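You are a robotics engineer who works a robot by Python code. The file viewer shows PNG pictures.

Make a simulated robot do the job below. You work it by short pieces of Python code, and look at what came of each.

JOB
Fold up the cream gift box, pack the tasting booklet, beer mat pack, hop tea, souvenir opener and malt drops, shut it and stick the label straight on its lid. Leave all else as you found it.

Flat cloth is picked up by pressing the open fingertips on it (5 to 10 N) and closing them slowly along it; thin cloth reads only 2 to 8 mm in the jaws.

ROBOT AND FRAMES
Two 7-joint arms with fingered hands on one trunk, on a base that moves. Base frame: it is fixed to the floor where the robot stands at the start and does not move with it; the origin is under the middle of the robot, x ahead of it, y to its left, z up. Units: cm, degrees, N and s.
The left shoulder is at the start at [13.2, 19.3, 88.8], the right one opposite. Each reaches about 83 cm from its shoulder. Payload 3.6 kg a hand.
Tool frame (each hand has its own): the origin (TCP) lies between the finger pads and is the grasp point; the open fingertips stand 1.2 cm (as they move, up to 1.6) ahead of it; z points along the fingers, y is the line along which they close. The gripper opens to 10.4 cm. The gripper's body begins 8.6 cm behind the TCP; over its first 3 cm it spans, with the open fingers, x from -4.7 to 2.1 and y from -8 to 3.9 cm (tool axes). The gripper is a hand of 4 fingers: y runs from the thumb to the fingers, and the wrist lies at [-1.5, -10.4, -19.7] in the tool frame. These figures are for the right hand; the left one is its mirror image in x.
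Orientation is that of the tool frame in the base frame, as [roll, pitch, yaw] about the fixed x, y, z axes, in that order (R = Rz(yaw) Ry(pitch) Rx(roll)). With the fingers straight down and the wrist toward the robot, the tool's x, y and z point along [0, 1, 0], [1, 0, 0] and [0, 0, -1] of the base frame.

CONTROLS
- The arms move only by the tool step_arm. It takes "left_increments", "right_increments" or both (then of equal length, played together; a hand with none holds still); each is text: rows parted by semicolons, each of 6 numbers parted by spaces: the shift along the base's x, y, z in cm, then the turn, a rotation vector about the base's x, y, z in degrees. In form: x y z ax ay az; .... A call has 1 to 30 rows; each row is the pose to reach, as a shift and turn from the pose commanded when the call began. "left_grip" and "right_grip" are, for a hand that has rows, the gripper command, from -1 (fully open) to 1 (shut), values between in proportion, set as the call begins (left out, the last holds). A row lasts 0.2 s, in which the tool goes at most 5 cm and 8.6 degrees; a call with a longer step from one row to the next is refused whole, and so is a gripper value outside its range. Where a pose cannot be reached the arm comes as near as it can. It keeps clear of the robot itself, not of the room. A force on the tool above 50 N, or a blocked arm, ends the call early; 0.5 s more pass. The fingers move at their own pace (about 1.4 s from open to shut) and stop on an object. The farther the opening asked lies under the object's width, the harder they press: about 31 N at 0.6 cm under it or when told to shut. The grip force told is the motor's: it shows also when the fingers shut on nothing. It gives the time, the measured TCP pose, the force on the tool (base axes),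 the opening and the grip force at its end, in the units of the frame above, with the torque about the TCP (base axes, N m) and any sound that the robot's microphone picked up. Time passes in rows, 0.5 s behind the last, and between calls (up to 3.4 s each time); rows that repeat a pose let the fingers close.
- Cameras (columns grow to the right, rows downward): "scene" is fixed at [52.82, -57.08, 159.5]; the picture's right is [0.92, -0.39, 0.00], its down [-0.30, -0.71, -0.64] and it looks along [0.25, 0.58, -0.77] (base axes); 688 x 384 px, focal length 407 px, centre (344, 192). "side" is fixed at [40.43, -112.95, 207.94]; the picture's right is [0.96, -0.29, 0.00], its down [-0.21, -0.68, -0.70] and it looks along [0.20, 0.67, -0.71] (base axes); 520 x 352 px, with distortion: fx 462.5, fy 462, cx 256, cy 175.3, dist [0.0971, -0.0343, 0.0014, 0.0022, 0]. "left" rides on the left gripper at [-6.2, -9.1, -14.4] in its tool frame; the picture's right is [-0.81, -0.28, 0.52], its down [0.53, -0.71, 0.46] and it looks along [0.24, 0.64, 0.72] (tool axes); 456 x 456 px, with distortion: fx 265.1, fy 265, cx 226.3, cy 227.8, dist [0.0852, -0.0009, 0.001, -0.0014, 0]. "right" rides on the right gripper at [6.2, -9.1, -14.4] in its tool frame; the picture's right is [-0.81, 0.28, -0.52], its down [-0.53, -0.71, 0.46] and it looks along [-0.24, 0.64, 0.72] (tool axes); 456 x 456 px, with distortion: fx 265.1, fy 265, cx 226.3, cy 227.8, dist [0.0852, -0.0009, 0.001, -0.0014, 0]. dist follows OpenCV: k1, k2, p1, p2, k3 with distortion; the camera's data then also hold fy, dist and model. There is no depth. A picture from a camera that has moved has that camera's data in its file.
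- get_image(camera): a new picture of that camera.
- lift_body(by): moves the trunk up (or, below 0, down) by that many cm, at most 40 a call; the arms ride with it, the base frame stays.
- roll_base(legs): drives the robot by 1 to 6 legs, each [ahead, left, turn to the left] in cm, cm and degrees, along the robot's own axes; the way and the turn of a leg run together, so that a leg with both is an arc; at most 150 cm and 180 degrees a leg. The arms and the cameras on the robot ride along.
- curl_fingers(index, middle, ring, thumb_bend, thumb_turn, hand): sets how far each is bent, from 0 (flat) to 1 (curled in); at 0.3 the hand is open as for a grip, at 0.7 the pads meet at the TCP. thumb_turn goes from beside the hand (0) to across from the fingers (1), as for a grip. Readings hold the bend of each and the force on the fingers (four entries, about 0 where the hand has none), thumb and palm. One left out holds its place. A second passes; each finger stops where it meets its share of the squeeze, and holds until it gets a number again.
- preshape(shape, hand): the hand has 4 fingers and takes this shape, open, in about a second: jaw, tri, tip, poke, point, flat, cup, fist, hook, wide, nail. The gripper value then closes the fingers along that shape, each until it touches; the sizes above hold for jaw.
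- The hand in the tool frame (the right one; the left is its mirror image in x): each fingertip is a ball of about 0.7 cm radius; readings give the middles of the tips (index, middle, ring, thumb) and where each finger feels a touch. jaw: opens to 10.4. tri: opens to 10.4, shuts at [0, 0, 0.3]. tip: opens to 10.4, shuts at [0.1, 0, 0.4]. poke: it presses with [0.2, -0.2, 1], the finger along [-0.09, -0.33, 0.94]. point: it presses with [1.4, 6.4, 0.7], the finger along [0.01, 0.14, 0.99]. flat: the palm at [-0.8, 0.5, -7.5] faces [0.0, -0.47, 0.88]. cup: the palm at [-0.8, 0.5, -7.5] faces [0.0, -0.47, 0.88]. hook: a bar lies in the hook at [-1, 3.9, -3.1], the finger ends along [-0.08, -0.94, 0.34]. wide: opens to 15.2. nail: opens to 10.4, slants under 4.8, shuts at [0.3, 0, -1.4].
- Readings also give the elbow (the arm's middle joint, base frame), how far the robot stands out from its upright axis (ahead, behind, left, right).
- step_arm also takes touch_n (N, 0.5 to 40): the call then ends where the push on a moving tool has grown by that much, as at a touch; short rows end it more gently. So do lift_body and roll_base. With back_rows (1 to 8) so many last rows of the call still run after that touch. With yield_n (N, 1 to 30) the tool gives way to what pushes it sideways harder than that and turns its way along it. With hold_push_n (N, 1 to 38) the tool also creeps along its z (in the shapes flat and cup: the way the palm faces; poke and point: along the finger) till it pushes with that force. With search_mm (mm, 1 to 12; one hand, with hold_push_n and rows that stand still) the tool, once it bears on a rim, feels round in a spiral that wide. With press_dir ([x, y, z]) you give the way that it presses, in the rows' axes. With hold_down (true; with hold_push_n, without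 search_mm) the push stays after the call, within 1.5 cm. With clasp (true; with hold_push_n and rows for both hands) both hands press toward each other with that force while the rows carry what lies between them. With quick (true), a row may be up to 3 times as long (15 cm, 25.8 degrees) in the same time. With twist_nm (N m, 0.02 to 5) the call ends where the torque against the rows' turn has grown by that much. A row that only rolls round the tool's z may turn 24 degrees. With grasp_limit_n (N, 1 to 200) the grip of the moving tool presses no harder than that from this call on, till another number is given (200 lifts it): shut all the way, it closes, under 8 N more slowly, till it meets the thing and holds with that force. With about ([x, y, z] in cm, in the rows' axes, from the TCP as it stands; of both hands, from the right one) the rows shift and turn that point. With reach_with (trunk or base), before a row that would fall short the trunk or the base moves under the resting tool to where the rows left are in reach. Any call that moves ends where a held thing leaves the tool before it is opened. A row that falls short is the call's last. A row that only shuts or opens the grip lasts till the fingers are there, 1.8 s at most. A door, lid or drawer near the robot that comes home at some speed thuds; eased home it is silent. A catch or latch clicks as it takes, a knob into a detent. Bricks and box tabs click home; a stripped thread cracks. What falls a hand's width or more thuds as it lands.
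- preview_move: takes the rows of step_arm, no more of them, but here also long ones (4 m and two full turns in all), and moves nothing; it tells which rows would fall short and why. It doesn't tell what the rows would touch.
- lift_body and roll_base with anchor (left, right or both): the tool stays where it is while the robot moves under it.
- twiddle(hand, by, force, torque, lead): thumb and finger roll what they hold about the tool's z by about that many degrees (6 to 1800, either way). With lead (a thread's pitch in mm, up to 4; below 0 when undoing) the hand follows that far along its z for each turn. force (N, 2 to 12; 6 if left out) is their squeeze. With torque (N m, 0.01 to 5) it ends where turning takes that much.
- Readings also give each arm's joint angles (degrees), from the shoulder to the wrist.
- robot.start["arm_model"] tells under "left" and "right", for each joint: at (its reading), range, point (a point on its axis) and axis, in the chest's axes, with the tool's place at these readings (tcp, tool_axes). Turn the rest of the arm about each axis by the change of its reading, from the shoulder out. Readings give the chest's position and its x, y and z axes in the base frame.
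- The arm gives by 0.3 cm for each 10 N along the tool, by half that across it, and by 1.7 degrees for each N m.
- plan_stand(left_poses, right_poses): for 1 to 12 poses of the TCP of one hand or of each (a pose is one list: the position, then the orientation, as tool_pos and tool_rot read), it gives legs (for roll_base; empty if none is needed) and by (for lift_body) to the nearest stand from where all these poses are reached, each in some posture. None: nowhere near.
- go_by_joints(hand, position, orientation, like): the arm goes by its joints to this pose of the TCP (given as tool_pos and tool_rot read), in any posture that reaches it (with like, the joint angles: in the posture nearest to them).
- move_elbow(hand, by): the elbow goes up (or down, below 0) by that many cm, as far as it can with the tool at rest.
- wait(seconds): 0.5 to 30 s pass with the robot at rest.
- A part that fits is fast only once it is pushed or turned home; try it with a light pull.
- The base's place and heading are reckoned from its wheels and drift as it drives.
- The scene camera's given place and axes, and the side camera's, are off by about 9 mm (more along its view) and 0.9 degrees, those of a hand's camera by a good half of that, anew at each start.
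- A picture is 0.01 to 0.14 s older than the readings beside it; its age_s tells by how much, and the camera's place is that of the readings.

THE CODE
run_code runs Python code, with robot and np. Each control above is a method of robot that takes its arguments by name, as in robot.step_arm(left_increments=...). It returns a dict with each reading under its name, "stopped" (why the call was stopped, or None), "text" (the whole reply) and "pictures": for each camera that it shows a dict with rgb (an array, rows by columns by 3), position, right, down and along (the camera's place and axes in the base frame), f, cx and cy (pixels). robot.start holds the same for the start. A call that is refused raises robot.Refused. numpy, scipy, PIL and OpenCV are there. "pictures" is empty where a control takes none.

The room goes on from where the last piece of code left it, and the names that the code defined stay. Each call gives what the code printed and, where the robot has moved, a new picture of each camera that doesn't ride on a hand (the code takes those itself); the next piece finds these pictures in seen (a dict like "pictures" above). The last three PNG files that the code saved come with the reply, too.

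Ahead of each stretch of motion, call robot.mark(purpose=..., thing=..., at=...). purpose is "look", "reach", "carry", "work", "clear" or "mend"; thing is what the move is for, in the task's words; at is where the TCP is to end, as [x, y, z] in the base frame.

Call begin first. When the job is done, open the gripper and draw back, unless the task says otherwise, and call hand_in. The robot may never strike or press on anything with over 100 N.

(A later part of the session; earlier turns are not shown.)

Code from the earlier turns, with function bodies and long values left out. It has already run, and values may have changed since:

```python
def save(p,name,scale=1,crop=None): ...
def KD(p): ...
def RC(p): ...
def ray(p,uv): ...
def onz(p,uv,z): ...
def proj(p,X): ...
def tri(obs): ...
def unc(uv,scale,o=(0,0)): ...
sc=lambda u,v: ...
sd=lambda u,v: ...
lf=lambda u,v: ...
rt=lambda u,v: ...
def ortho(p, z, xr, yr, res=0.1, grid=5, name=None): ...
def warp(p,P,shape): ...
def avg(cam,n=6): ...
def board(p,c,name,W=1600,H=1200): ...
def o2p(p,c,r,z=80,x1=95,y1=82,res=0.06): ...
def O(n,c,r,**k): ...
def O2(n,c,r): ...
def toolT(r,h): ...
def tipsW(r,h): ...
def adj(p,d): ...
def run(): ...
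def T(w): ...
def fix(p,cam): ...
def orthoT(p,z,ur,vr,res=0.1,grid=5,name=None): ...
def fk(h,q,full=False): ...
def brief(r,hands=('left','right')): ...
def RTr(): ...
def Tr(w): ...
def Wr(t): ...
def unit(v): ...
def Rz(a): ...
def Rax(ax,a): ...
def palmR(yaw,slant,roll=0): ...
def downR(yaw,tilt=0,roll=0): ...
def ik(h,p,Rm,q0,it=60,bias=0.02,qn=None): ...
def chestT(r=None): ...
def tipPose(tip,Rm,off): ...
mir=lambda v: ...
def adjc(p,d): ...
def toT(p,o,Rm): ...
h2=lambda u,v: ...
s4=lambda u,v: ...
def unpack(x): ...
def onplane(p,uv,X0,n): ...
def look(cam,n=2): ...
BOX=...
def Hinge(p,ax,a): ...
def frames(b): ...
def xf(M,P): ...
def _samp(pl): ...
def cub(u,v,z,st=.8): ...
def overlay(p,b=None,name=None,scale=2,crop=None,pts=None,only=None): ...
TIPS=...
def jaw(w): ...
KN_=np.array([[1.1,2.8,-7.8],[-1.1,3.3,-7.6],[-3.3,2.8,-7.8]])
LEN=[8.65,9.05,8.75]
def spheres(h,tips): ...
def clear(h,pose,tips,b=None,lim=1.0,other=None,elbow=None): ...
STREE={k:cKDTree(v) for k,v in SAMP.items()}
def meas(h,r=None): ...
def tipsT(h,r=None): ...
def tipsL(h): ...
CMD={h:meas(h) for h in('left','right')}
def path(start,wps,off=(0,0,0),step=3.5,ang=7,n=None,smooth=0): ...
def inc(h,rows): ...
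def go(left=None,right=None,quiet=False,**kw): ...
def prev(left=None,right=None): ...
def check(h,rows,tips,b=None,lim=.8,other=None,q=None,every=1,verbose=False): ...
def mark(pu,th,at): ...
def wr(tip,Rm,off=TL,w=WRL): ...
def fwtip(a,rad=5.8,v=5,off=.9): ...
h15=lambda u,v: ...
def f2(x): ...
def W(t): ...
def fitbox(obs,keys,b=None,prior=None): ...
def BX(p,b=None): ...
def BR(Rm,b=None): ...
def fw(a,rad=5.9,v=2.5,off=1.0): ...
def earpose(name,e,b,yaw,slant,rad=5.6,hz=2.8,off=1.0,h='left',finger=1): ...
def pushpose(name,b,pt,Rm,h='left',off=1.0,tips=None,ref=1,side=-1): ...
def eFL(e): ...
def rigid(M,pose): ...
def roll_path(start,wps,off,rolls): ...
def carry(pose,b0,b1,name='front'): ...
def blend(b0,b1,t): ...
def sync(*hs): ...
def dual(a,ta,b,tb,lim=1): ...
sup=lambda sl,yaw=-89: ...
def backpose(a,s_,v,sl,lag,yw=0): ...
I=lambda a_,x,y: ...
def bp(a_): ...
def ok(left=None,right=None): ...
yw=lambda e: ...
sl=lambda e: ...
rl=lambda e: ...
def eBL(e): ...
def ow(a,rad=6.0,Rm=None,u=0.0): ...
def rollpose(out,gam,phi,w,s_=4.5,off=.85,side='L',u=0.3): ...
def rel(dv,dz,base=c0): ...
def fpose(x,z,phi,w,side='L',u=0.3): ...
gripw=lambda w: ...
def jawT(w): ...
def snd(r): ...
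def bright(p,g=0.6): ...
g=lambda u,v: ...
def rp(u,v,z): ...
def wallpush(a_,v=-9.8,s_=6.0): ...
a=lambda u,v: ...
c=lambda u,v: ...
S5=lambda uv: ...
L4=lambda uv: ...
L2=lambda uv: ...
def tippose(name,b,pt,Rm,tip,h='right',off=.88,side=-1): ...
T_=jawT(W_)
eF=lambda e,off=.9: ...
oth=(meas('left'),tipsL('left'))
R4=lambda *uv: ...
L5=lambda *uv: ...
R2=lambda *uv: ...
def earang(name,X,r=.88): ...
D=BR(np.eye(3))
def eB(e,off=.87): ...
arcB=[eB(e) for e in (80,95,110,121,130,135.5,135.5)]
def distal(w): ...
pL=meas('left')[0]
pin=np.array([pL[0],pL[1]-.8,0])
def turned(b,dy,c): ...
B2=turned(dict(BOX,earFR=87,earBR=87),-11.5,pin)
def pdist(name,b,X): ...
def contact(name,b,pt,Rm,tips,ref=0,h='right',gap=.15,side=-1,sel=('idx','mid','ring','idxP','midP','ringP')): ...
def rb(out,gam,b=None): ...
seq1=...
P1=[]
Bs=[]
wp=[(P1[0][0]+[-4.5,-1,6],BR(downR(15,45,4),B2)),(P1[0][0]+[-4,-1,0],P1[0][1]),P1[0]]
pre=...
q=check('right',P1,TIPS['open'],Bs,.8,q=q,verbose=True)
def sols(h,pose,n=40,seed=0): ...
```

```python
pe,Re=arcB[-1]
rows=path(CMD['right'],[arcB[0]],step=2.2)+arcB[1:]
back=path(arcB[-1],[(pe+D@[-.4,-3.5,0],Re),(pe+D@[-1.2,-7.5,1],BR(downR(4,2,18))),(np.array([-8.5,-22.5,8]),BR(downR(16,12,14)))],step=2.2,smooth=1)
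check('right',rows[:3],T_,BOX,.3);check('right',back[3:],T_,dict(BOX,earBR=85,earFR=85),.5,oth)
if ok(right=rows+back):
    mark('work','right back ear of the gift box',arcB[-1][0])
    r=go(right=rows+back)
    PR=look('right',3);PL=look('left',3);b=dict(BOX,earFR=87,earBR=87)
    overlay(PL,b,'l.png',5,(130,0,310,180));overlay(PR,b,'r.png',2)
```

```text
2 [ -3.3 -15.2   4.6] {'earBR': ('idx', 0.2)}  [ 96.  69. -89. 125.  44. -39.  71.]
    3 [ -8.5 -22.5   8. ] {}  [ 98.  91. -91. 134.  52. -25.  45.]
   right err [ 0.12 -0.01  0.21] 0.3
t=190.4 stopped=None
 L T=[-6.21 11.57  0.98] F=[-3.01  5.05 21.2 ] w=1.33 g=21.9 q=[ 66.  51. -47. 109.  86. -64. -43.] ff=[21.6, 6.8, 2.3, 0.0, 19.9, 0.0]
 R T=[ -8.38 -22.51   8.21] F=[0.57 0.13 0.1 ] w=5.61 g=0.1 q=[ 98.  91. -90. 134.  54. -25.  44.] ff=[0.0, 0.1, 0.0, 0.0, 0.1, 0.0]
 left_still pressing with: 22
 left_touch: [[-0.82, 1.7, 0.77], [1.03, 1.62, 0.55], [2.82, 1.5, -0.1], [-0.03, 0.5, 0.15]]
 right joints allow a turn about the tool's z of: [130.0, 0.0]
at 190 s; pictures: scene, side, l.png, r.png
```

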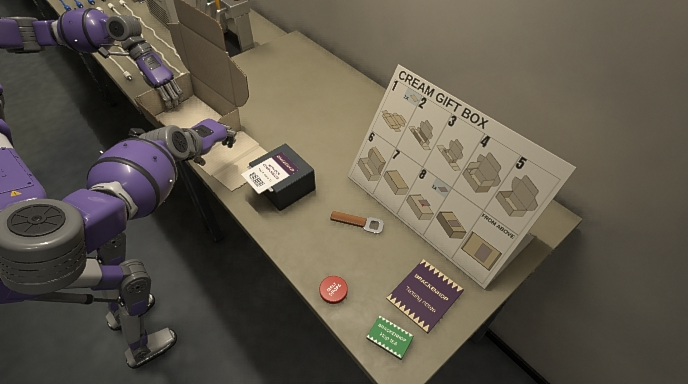

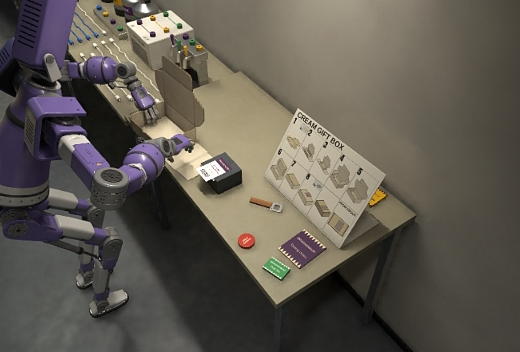

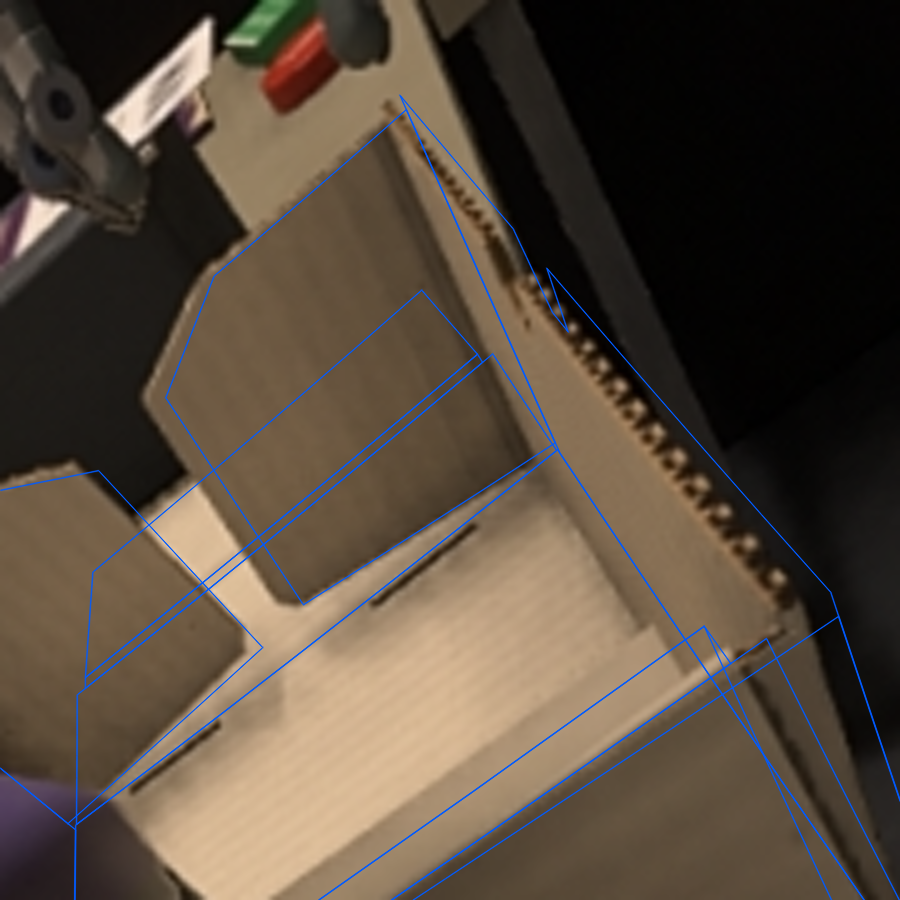

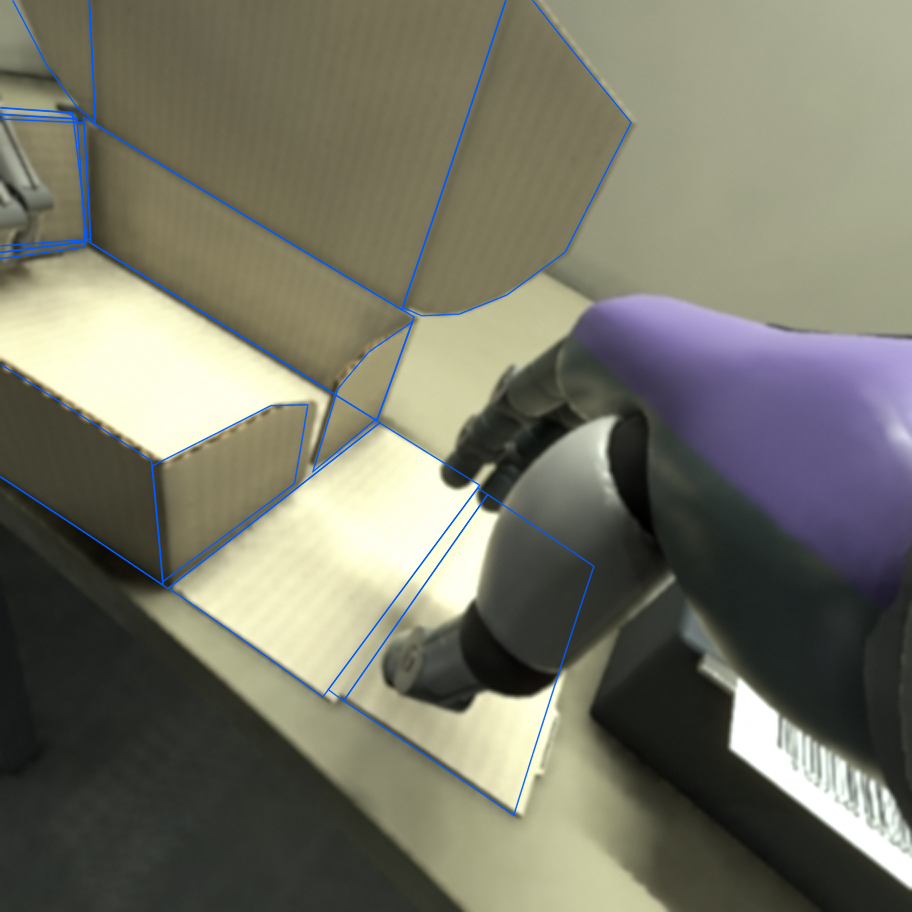

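```python
BOX.update(earFR=86,earBR=86,u=-4.4,v=-.9)
B2=turned(BOX,-11.5,pin)
seq1=[(0,0,-6.2,5.0,35,60,.7),(3,2,-6.1,5.0,35,60,.15),(8,6,-6,5.0,35,60,.15),(14,11,-5.8,5,36,60,.15),(20,16,-5.6,5,38,60,.15),(27,21,-5.4,5,41,59,.15),(34,27,-5.2,5,45,57,.15),(41,33,-5.1,5,50,54,.15),(48,37,-5,5,56,51,.15),(55,40,-5,5,62,48,.15),(62,42,-5,5,68,44,.15)]
def mkP1(B2):
    P1=[];Bs=[]
    for o_,g_,u_,s_,yw_,tl,gp in seq1:
        b=rb(o_,g_,B2);Bs.append(b);P1.append(contact('s2R',b,(u_,-20.55-s_),BR(downR(yw_,tl),B2),TIPS['open'],gap=gp))
    return P1,Bs
P1,Bs=mkP1(B2)
for p in P1:
    X=p[0]+TIPS['open']@p[1].T;print(X[0],X[2],X[3])
sync('right')
wp=[(np.array([-14,-27,7]),BR(downR(28,28,8),B2)),(P1[0][0]+[-5.5,-2.8,7],BR(downR(35,50,2),B2)),(P1[0][0]+[-5.2,-2.6,1.5],P1[0][1])]
pre=path(CMD['right'],wp,smooth=1,ang=7,step=3)
q=check('right',pre,TIPS['open'],B2,1.2,verbose=True)
pl,Rl=CMD['left'];print(pl)
rowsL=[(pl+[0,0,1.2],Rl)]+[(pin+Rz(-11.5*t)@(pl-pin)+[0,0,1.2],Rz(-11.5*t)@Rl) for t in(.08,.25,.45,.65,.82,.94,1)]
print(ok(rowsL,pre),ok(right=pre+path(pre[-1],[P1[0]],step=2)+P1[1:]))
```

```text
[-15.6  -25.79  -3.6 ] [-14.08 -28.89  -3.39] [-20.46 -29.23 -13.75]
[-15.52 -25.98  -1.59] [-14.   -29.08  -1.37] [-20.38 -29.42 -11.74]
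[-15.42 -26.01   0.69] [-13.9 -29.1   0.9] [-20.28 -29.44  -9.46]
[-15.17 -25.55   3.26] [-13.59 -28.62   3.47] [-19.97 -29.07  -6.89]
[-14.9  -24.82   5.29] [-13.21 -27.84   5.5 ] [-19.57 -28.51  -4.86]
[-14.59 -23.83   7.15] [-12.75 -26.75   7.37] [-19.21 -27.86  -2.89]
[-14.25 -22.47   8.87] [-12.2  -25.25   9.09] [-18.84 -27.03  -0.96]
[-13.98 -20.83  10.3 ] [-11.68 -23.42  10.53] [-18.52 -26.13   0.83]
[-13.7  -19.17  11.36] [-11.14 -21.49  11.6 ] [-17.98 -25.28   2.26]
[-13.52 -17.46  12.13] [-10.73 -19.49  12.37] [-17.4  -24.37   3.43]
[-13.34 -15.77  12.64] [-10.34 -17.48  12.89] [-16.75 -23.56   4.51]
    0 [-10.6 -24.3   7.7] {}  [ 98.  98. -98. 137.  27. -16.  62.]
    1 [-12.8 -26.    7.1] {}  [ 115.  106. -121.  139.   -4.  -10.   81.]
    2 [-15.  -27.3   5.9] {}  [ 130.  118. -139.  137.  -18.   -2.   82.]
    3 [-17.1 -28.2   4.2] {}  [ 138.  129. -147.  132.  -24.   10.   78.]
    4 [-19.2 -29.    2.4] {} IK 0.5 [ 149.  147. -147.  127.  -50.   30.   94.]
    5 [-21.2 -29.8   0.5] {} IK 1.7 [ 147.  147. -147.  121.  -35.   37.   76.]
    6 [-22.8 -30.4  -1.6] {} IK 3.3 [ 147.  147. -147.  115.  -29.   45.   68.]
    7 [-23.3 -30.6  -4.2] {} IK 5.8 [ 150.  147. -147.  109.  -30.   52.   66.]
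    8 [-23.2 -30.5  -7. ] {} IK 8.6 [ 154.  147. -147.  102.  -32.   59.   66.]
[-6.22 11.63  0.98]
True True
at 190 s; pictures: scene, side
```

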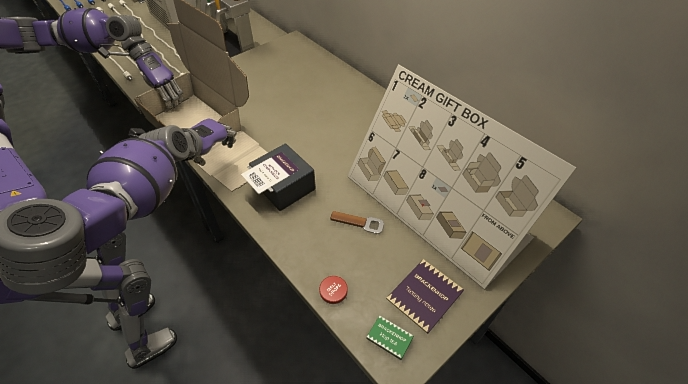

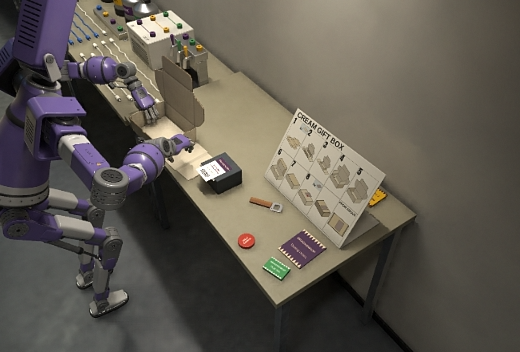

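```python
mark('reach','right side panel of the gift box',pre[-1][0])
r=go(rowsL,pre,right_grip=-1);print(Tr(r['right_elbow']))
PR=look('right',3);PL=look('left',3);PS=look('scene',3)
overlay(PL,B2,'l.png',2);overlay(PR,B2,'r.png',2);overlay(PS,B2,'s.png',5,(110,0,310,210))
```

```text
left err [ 0.07  0.01 -1.14] 0.9
   right err [-0.01  0.08 -0.11] 0.8
t=194.1 stopped=None
 L T=[-5.98 11.62  1.04] F=[ 0.48 -0.15 -0.5 ] w=1.15 g=22.0 q=[ 69.  48. -48. 104.  92. -71. -54.] ff=[15.0, 3.2, 1.9, 0.1, 17.5, 0.0]
 R T=[-23.24 -30.4   -7.15] F=[0.25 0.13 0.4 ] w=9.4 g=0.1 q=[  67.   68. -136.   90.   72.   99.  -19.] ff=[0.1, 0.0, 0.0, 0.1, 0.0, 0.0]
 left_touch: [[-0.73, 1.78, 0.55], [1.03, 1.39, 0.31], [2.64, 1.18, -0.17], [0.04, 0.57, 0.25]]
 left joints allow a turn about the tool's z of: [150.0, -120.0]
 right joints allow a turn about the tool's z of: [150.0, -140.0]
[-36.78 -47.21  22.15]
at 195 s; pictures: scene, side, l.png, r.png, s.png
```

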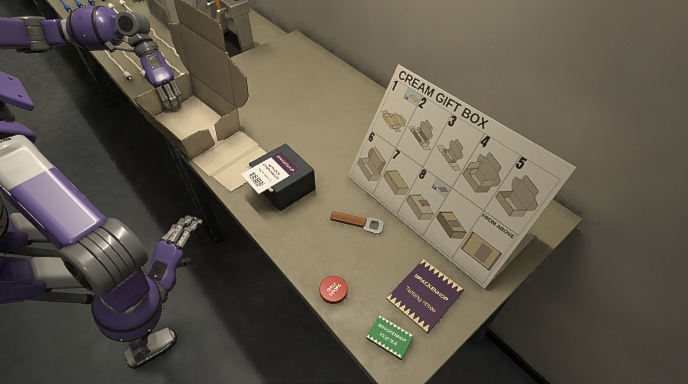

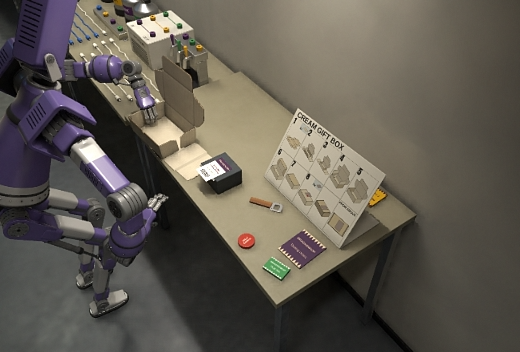

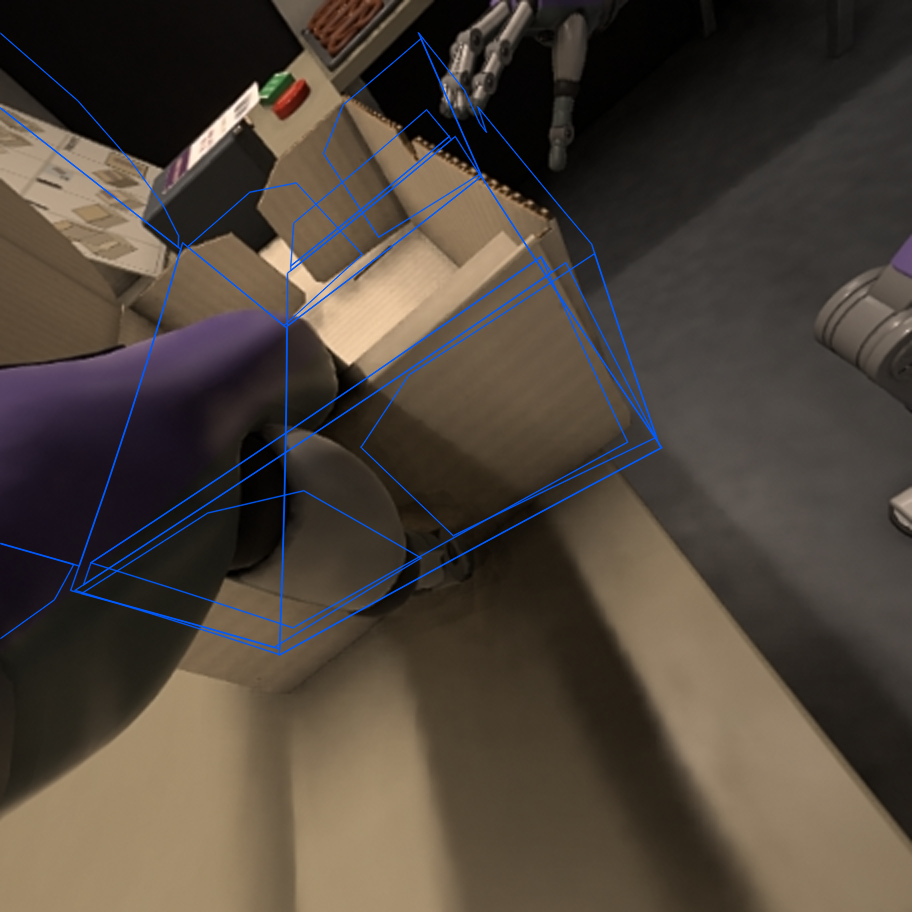

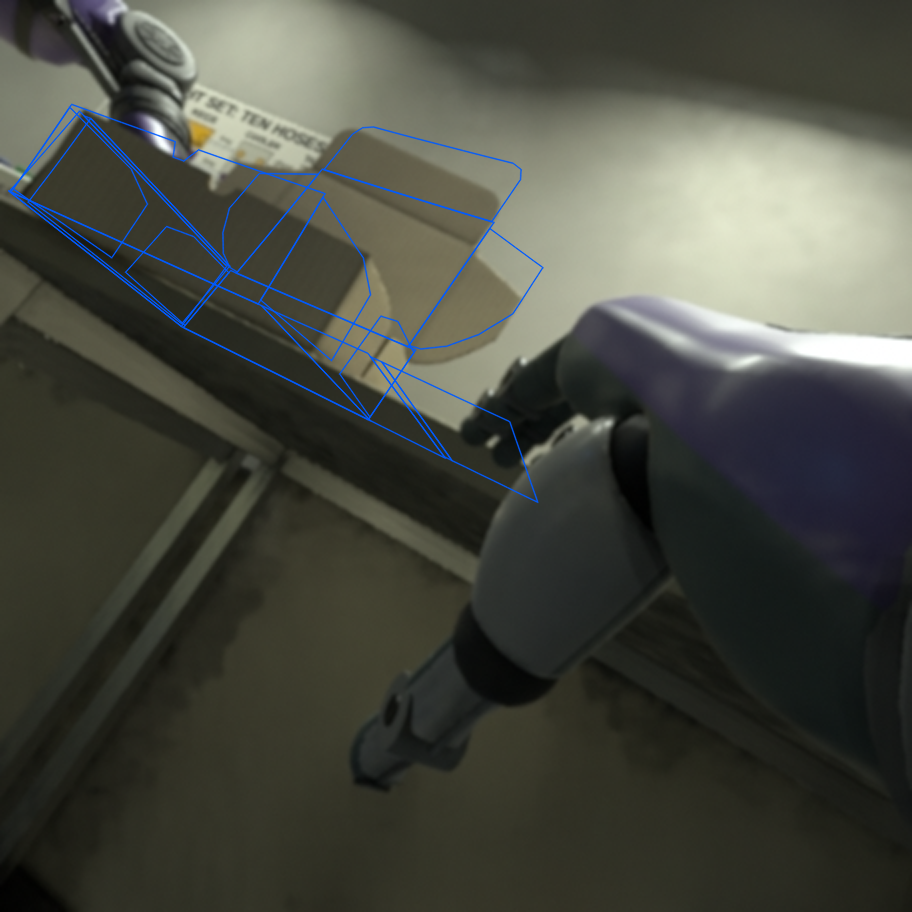

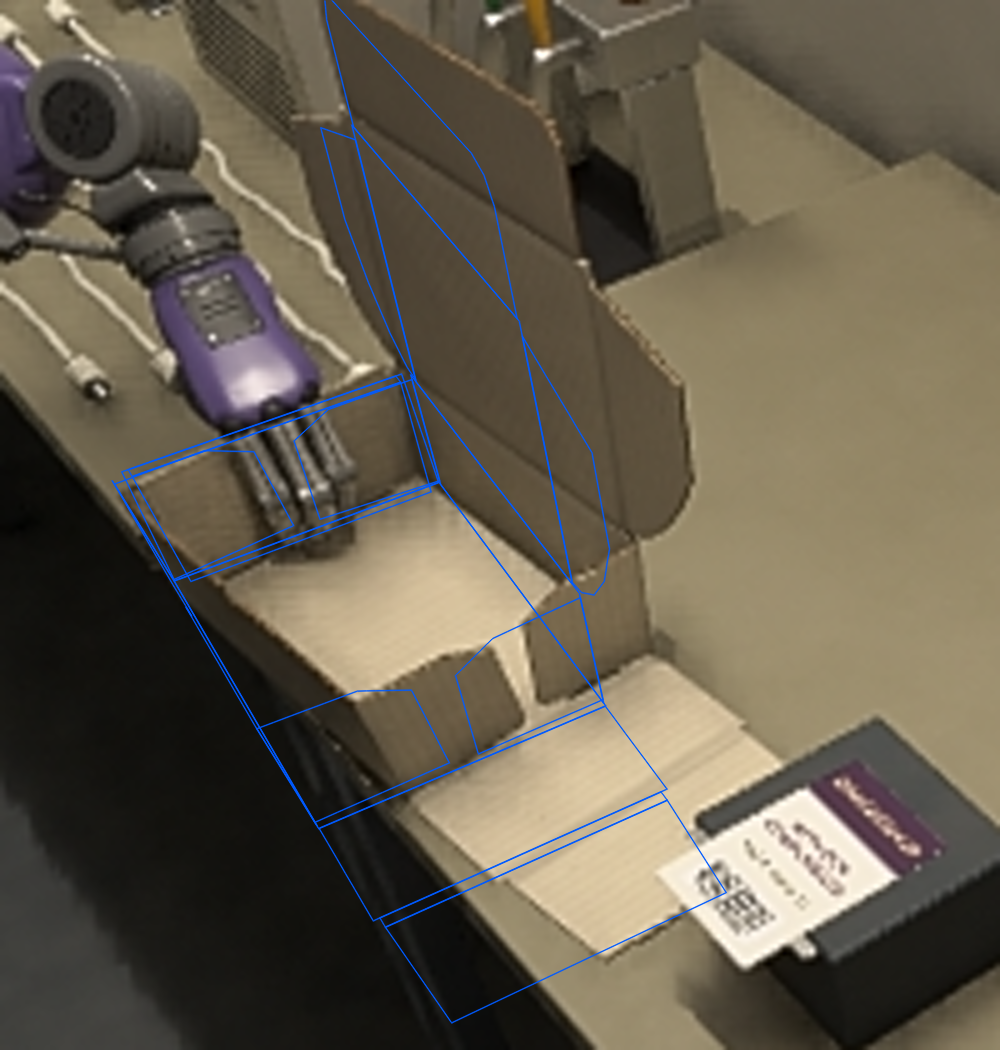

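```python
print(r['left_wrist_torque'],r['left_bend'],r['left_fingertips'])
for k in('left','right'):print(k,r[k+'_wrist_torque'],r[k+'_force'])
S5=lambda *uv:np.array(unc(uv,5,(110,0)))
obs=[(PS,'s2R',(-7.35,-28.2),S5(608,957)),(PS,'outR',(8.1,-19.8),S5(744,722)),(PS,'front',(-15.7,-11.8),S5(357,700)),(PS,'back',(15.7,-11.8),S5(636,541)),(PS,'front',(-15.7,11.8),S5(126,490)),(PS,'back',(15.7,11.8),S5(393,368)),(PS,'base',(8.1,-12),S5(652,652))]
b=fitbox(obs,['u','v','yaw'],BOX)
save(bright(PR,.5),'r.png',2)
```

```text
[-0.03, 0.04, 0.06] [0.6, 0.62, 0.63, 0.7, 1.0] [[-0.48, 1.97, 0.33], [1.07, 1.92, 0.29], [2.74, 1.7, -0.05], [-0.15, 0.15, 0.2]]
left [-0.03, 0.04, 0.06] [0.5, 0.0, -0.5]
right [0.0, -0.01, -0.04] [0.2, 0.2, 0.4]
{'u': -4.5, 'v': -0.9, 'yaw': 5.3} res [-0.4  0.1  0.4 -0.6 -0.5  0.1  0.1 -0.  -0.8  1.   0.3 -1.1  1.5  0. ]
at 195 s; pictures: r.png
```

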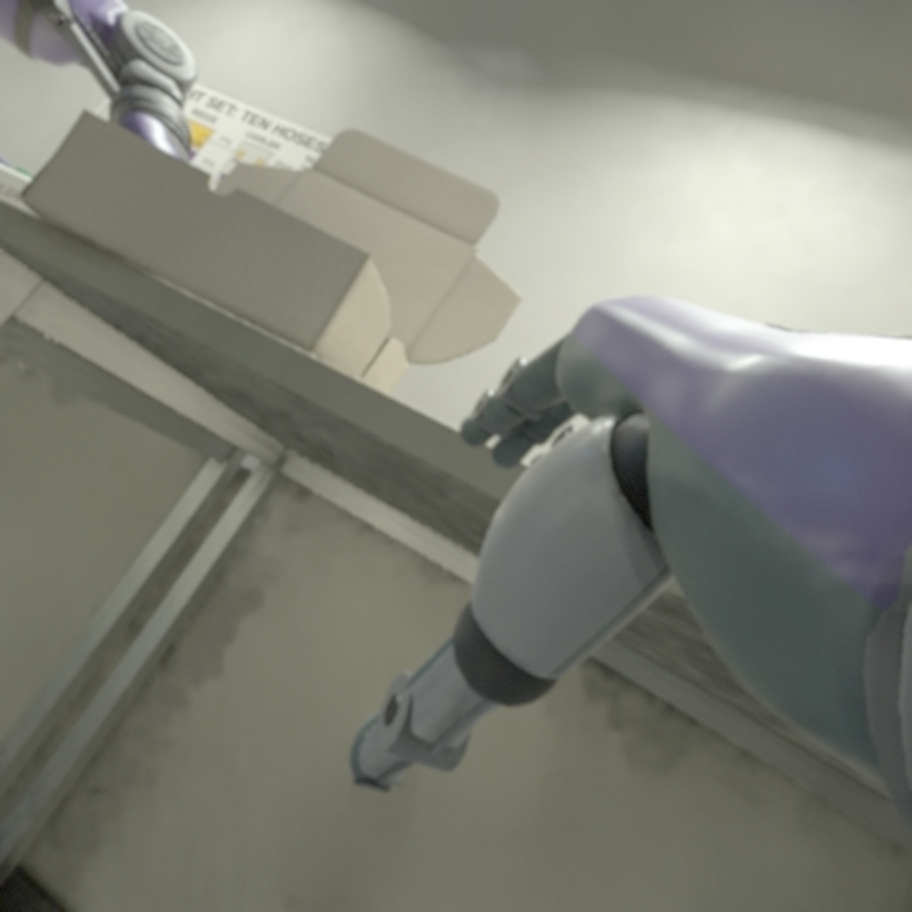

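```python
BOX.update(u=-4.5,v=-.9,yaw=5.3);sync('right')
To=TIPS['open'];Rd=downR(30,56);om=To[1]
tp=lambda x,Rm=Rd:(np.array(x,float)-Rm@om,Rm)
P0=tp([-7.3,-25.6,1.15]);X=P0[0]+To@Rd.T;print(X,xf(np.linalg.inv(frames(BOX)['base']),X[:3]))
rows=path(CMD['right'],[([-17,-27,2.4],Rd),([-9.5,-25.8,2.4],Rd),([-7.3,-25.6,1.8],Rd),([-7.3,-25.6,1.15],Rd)],off=om,step=2.6,smooth=1)
check('right',rows,To,BOX,1.0)
if ok(right=rows):
    mark('reach','right side panel of the gift box',rows[-1][0])
    r=go(right=rows,touch_n=None) if False else go(right=rows)
    print(tipsT('right'))
    PS=look('scene',3);overlay(PS,BOX,'s.png',5,(110,40,310,250))
```

```text
[[ -8.31 -24.16   1.19]
 [ -7.3  -25.6    1.15]
 [ -6.71 -27.22   1.42]
 [-13.71 -28.03  -8.52]] [[ -5.94 -22.81   1.19]
 [ -5.07 -24.34   1.15]
 [ -4.64 -26.01   1.42]]
    6 [-11.  -26.5  -3.5] {'s2R': ('mid', 0.5), 'table': ('mid', 0.7)}  [  85.   72. -131.  101.   77.   73.  -17.]
   right err [ 0.04 -0.05  0.05] 0.7
t=198.4 stopped=None
 L T=[-5.98 11.62  1.03] F=[-0.1   0.66 -0.3 ] w=1.19 g=21.7 q=[ 69.  48. -48. 104.  92. -71. -54.] ff=[13.6, 3.6, 2.4, 0.1, 18.2, 0.0]
 R T=[-10.96 -26.51  -3.47] F=[-0.64  0.31  0.6 ] w=9.4 g=0.1 q=[  72.   74. -115.  101.   73.   69.  -16.] ff=[0.0, 0.0, 0.0, 0.0, 0.1, 0.0]
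 left_touch: [[-0.58, 1.54, 0.34], [1.04, 1.45, 0.13], [2.67, 1.2, -0.14], [0.07, 0.55, 0.21]]
 right joints allow a turn about the tool's z of: [110.0, -210.0]
[[ -8.22 -24.24   1.23]
 [ -7.29 -25.66   1.18]
 [ -6.72 -27.26   1.46]
 [-13.76 -28.12  -8.42]]
at 199 s; pictures: scene, side, s.png
```

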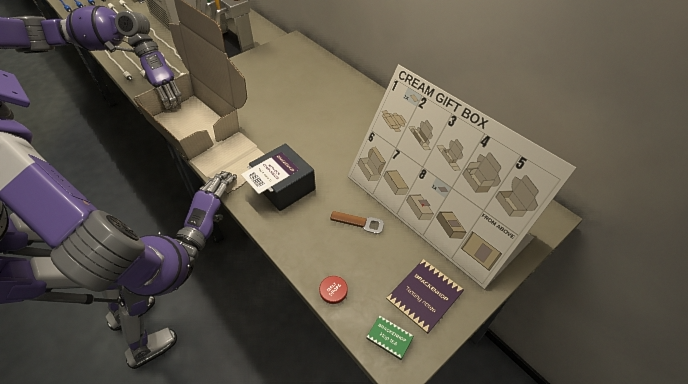

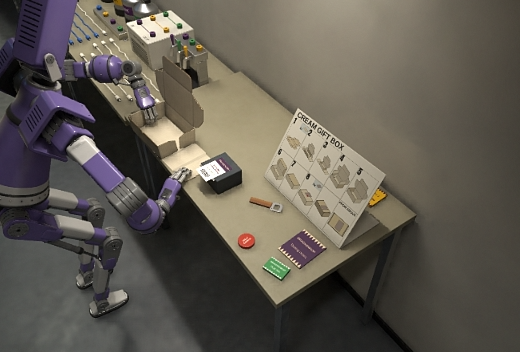

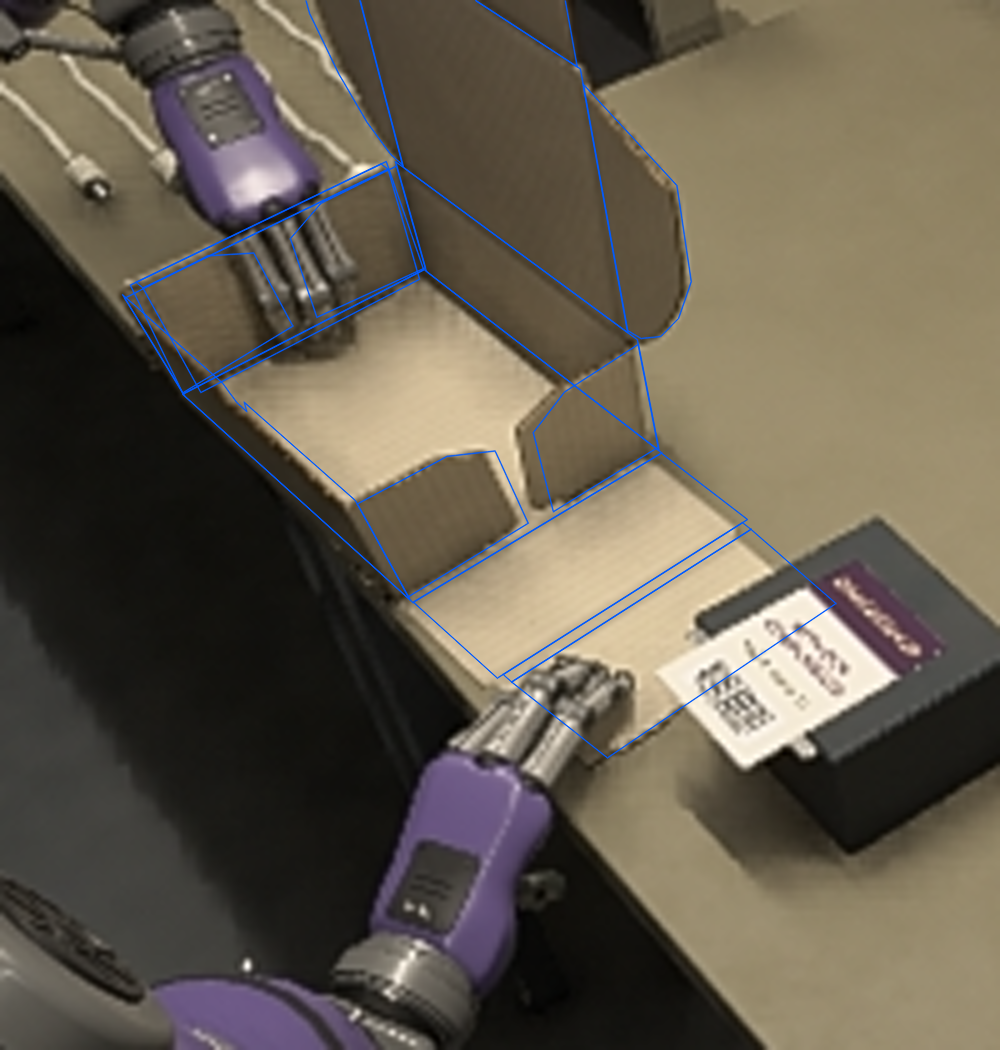

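```python
c=np.array([-5.9,11.0,0]);x0=np.array([-7.3,-25.6,.6])
rows=[tp(x0),tp(x0)]+[tp(c+Rz(-10.8*t)@(x0-c)) for t in(.06,.18,.33,.5,.67,.82,.94,1)]
mark('work','right side panel of the gift box',rows[-1][0])
r=go(right=rows,hold_push_n=4,press_dir=[0,0,-1]);print(tipsT('right'))
PS=look('scene',3);PL=look('left',3);b=turned(BOX,-10.8,c);overlay(PS,b,'s.png',5,(110,40,310,250));overlay(PL,b,'l.png',2)
```

```text
right err [ 0.39  0.02 -0.02] 1.2
t=201.0 stopped=None
 L T=[-6.01 11.58  1.06] F=[-0.85 -0.36  0.1 ] w=1.2 g=21.8 q=[ 69.  48. -48. 104.  92. -71. -54.] ff=[9.1, 4.6, 5.7, 0.0, 17.7, 0.0]
 R T=[-17.43 -25.53  -4.09] F=[3.94 1.16 7.3 ] w=9.31 g=0.1 q=[  63.   75. -116.  104.   70.   77.  -22.] ff=[6.1, 1.8, 0.0, 0.0, 0.1, 0.0]
 left_touch: [[-0.66, 1.39, 0.21], [1.04, 1.55, 0.25], [2.84, 1.63, -0.03], [0.22, 0.48, 0.2]]
 right_touch: [[0.61, 5.2, 0.62], [-1.13, 5.32, 0.71], None, None]
 right joints allow a turn about the tool's z of: [130.0, -190.0]
[[-14.77 -23.27   0.51]
 [-13.81 -24.81   0.62]
 [-13.24 -26.33   0.87]
 [-20.2  -27.1   -9.07]]
at 201 s; pictures: scene, side, s.png, l.png
```

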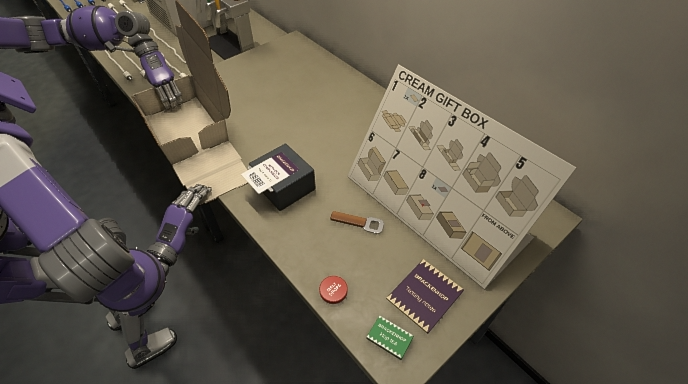

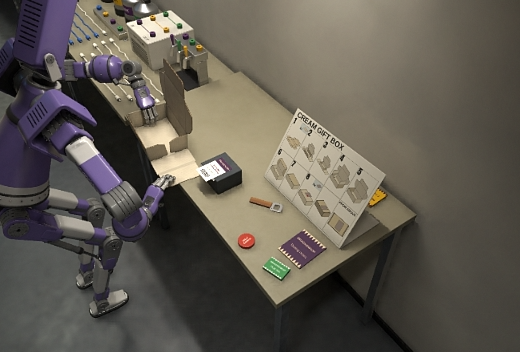

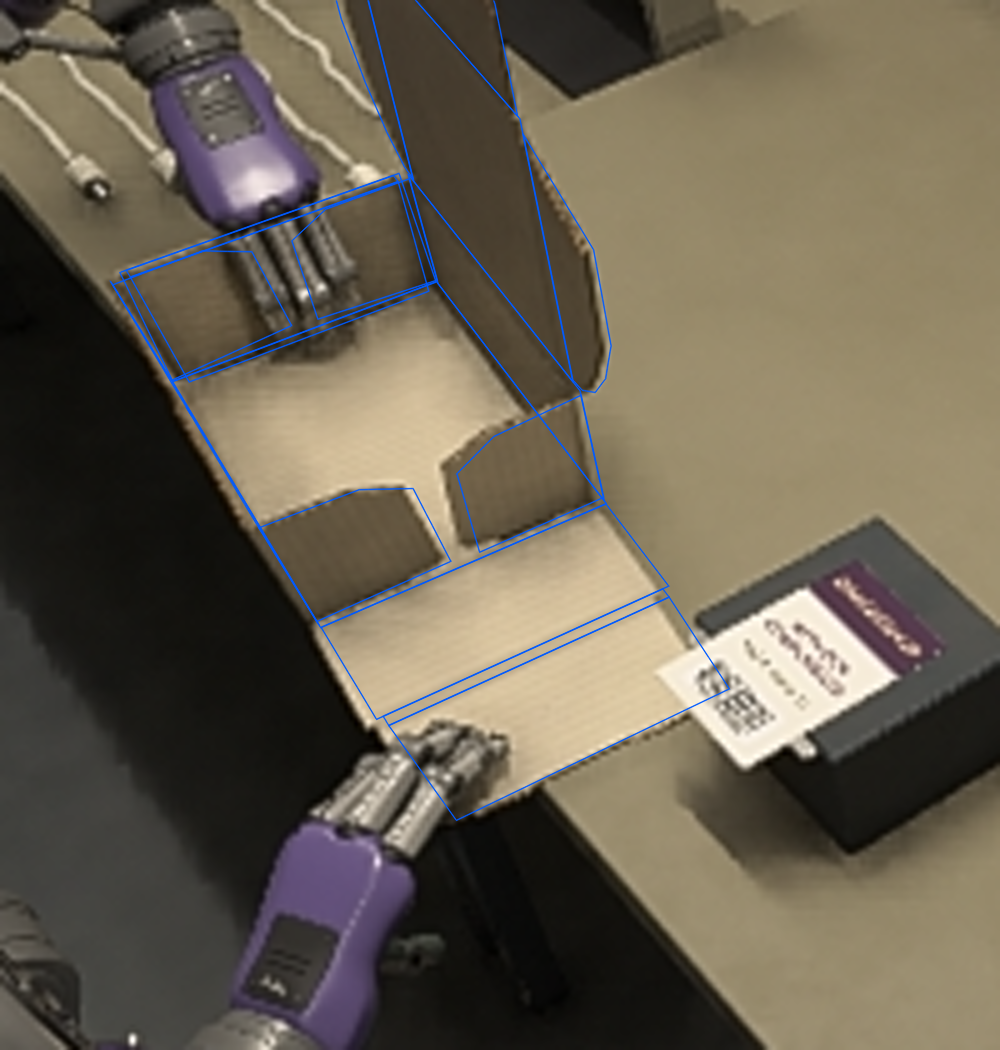

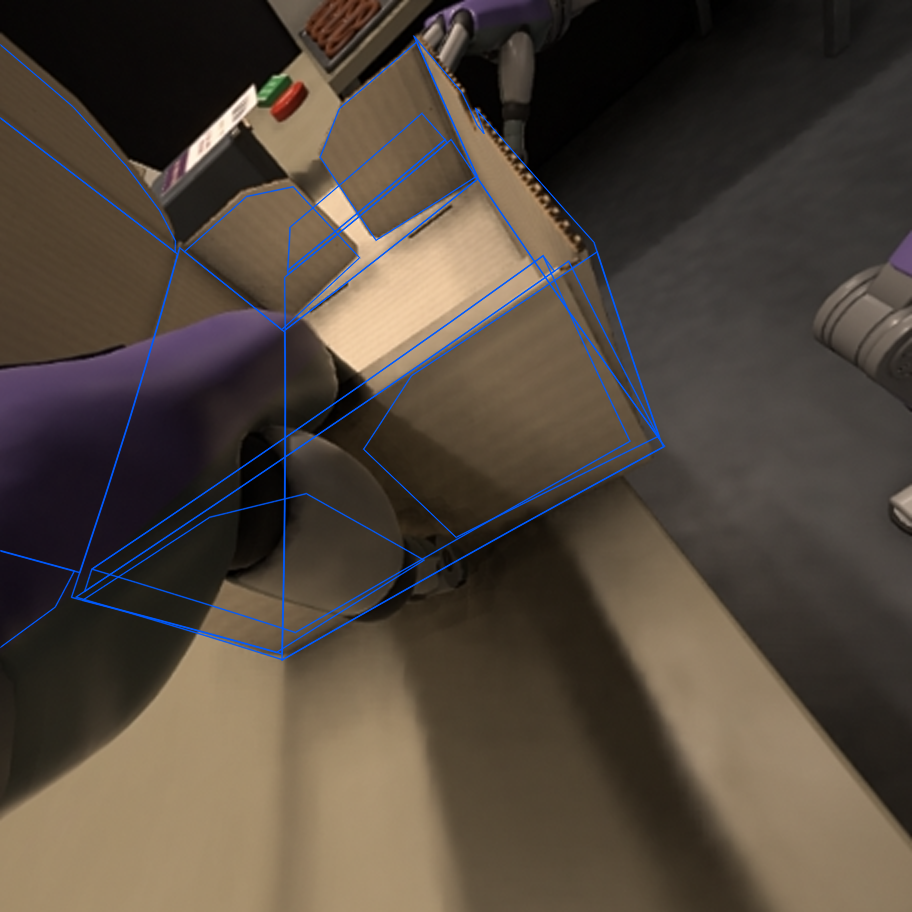

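```python
B2=turned(BOX,-11.2,c);P1,Bs=mkP1(B2);sync('right')
p0,R0=CMD['right'];m0=p0+R0@om;R1=P1[0][1];m1=P1[0][0]+R1@om;print(m0,m1)
rows=path(CMD['right'],[(m0+[-.3,0,1.5],R0),(m0+[-3.5,-1.5,1.8],R1),(m0+[-5.8,-2.6,.6],R1),(m1+[-4.2,-.6,.6],R1)],off=om,step=1.8,smooth=1)
check('right',rows,To,B2,1.0)
mark('reach','under the right side panel of the gift box',rows[-1][0])
r=go(right=rows)
PS=look('scene',4);PL=look('left',3);PR=look('right',3);overlay(PS,B2,'s.png',5,(110,40,310,250));overlay(PR,B2,'r.png',2);save(PS,'s2.png',5,(110,40,310,250))
```

```text
[-13.85 -24.77   0.53] [-14.65 -27.18  -3.63]
    6 [-22.3 -28.4  -7.9] {}  [  55.   69. -119.   90.   69.   92.  -19.]
   right err [-0.24 -0.13 -0.19] 0.8
t=203.3 stopped=None
 L T=[-6.   11.63  1.03] F=[-1.32 -0.84 -0.2 ] w=1.18 g=21.8 q=[ 69.  48. -48. 104.  92. -72. -54.] ff=[10.4, 3.4, 3.9, 0.0, 17.1, 0.0]
 R T=[-22.5  -28.55  -8.13] F=[-0.21 -0.67 -0.1 ] w=9.49 g=0.1 q=[  54.   69. -117.   90.   68.   91.  -18.] ff=[0.1, 0.0, 0.0, 0.0, 0.0, 0.0]
 left_touch: [[-0.63, 1.54, 0.25], [0.99, 1.43, 0.26], [2.81, 1.47, -0.02], [0.1, 0.53, 0.22]]
 right joints allow a turn about the tool's z of: [150.0, -130.0]
at 204 s; pictures: scene, side, s.png, r.png, s2.png
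```

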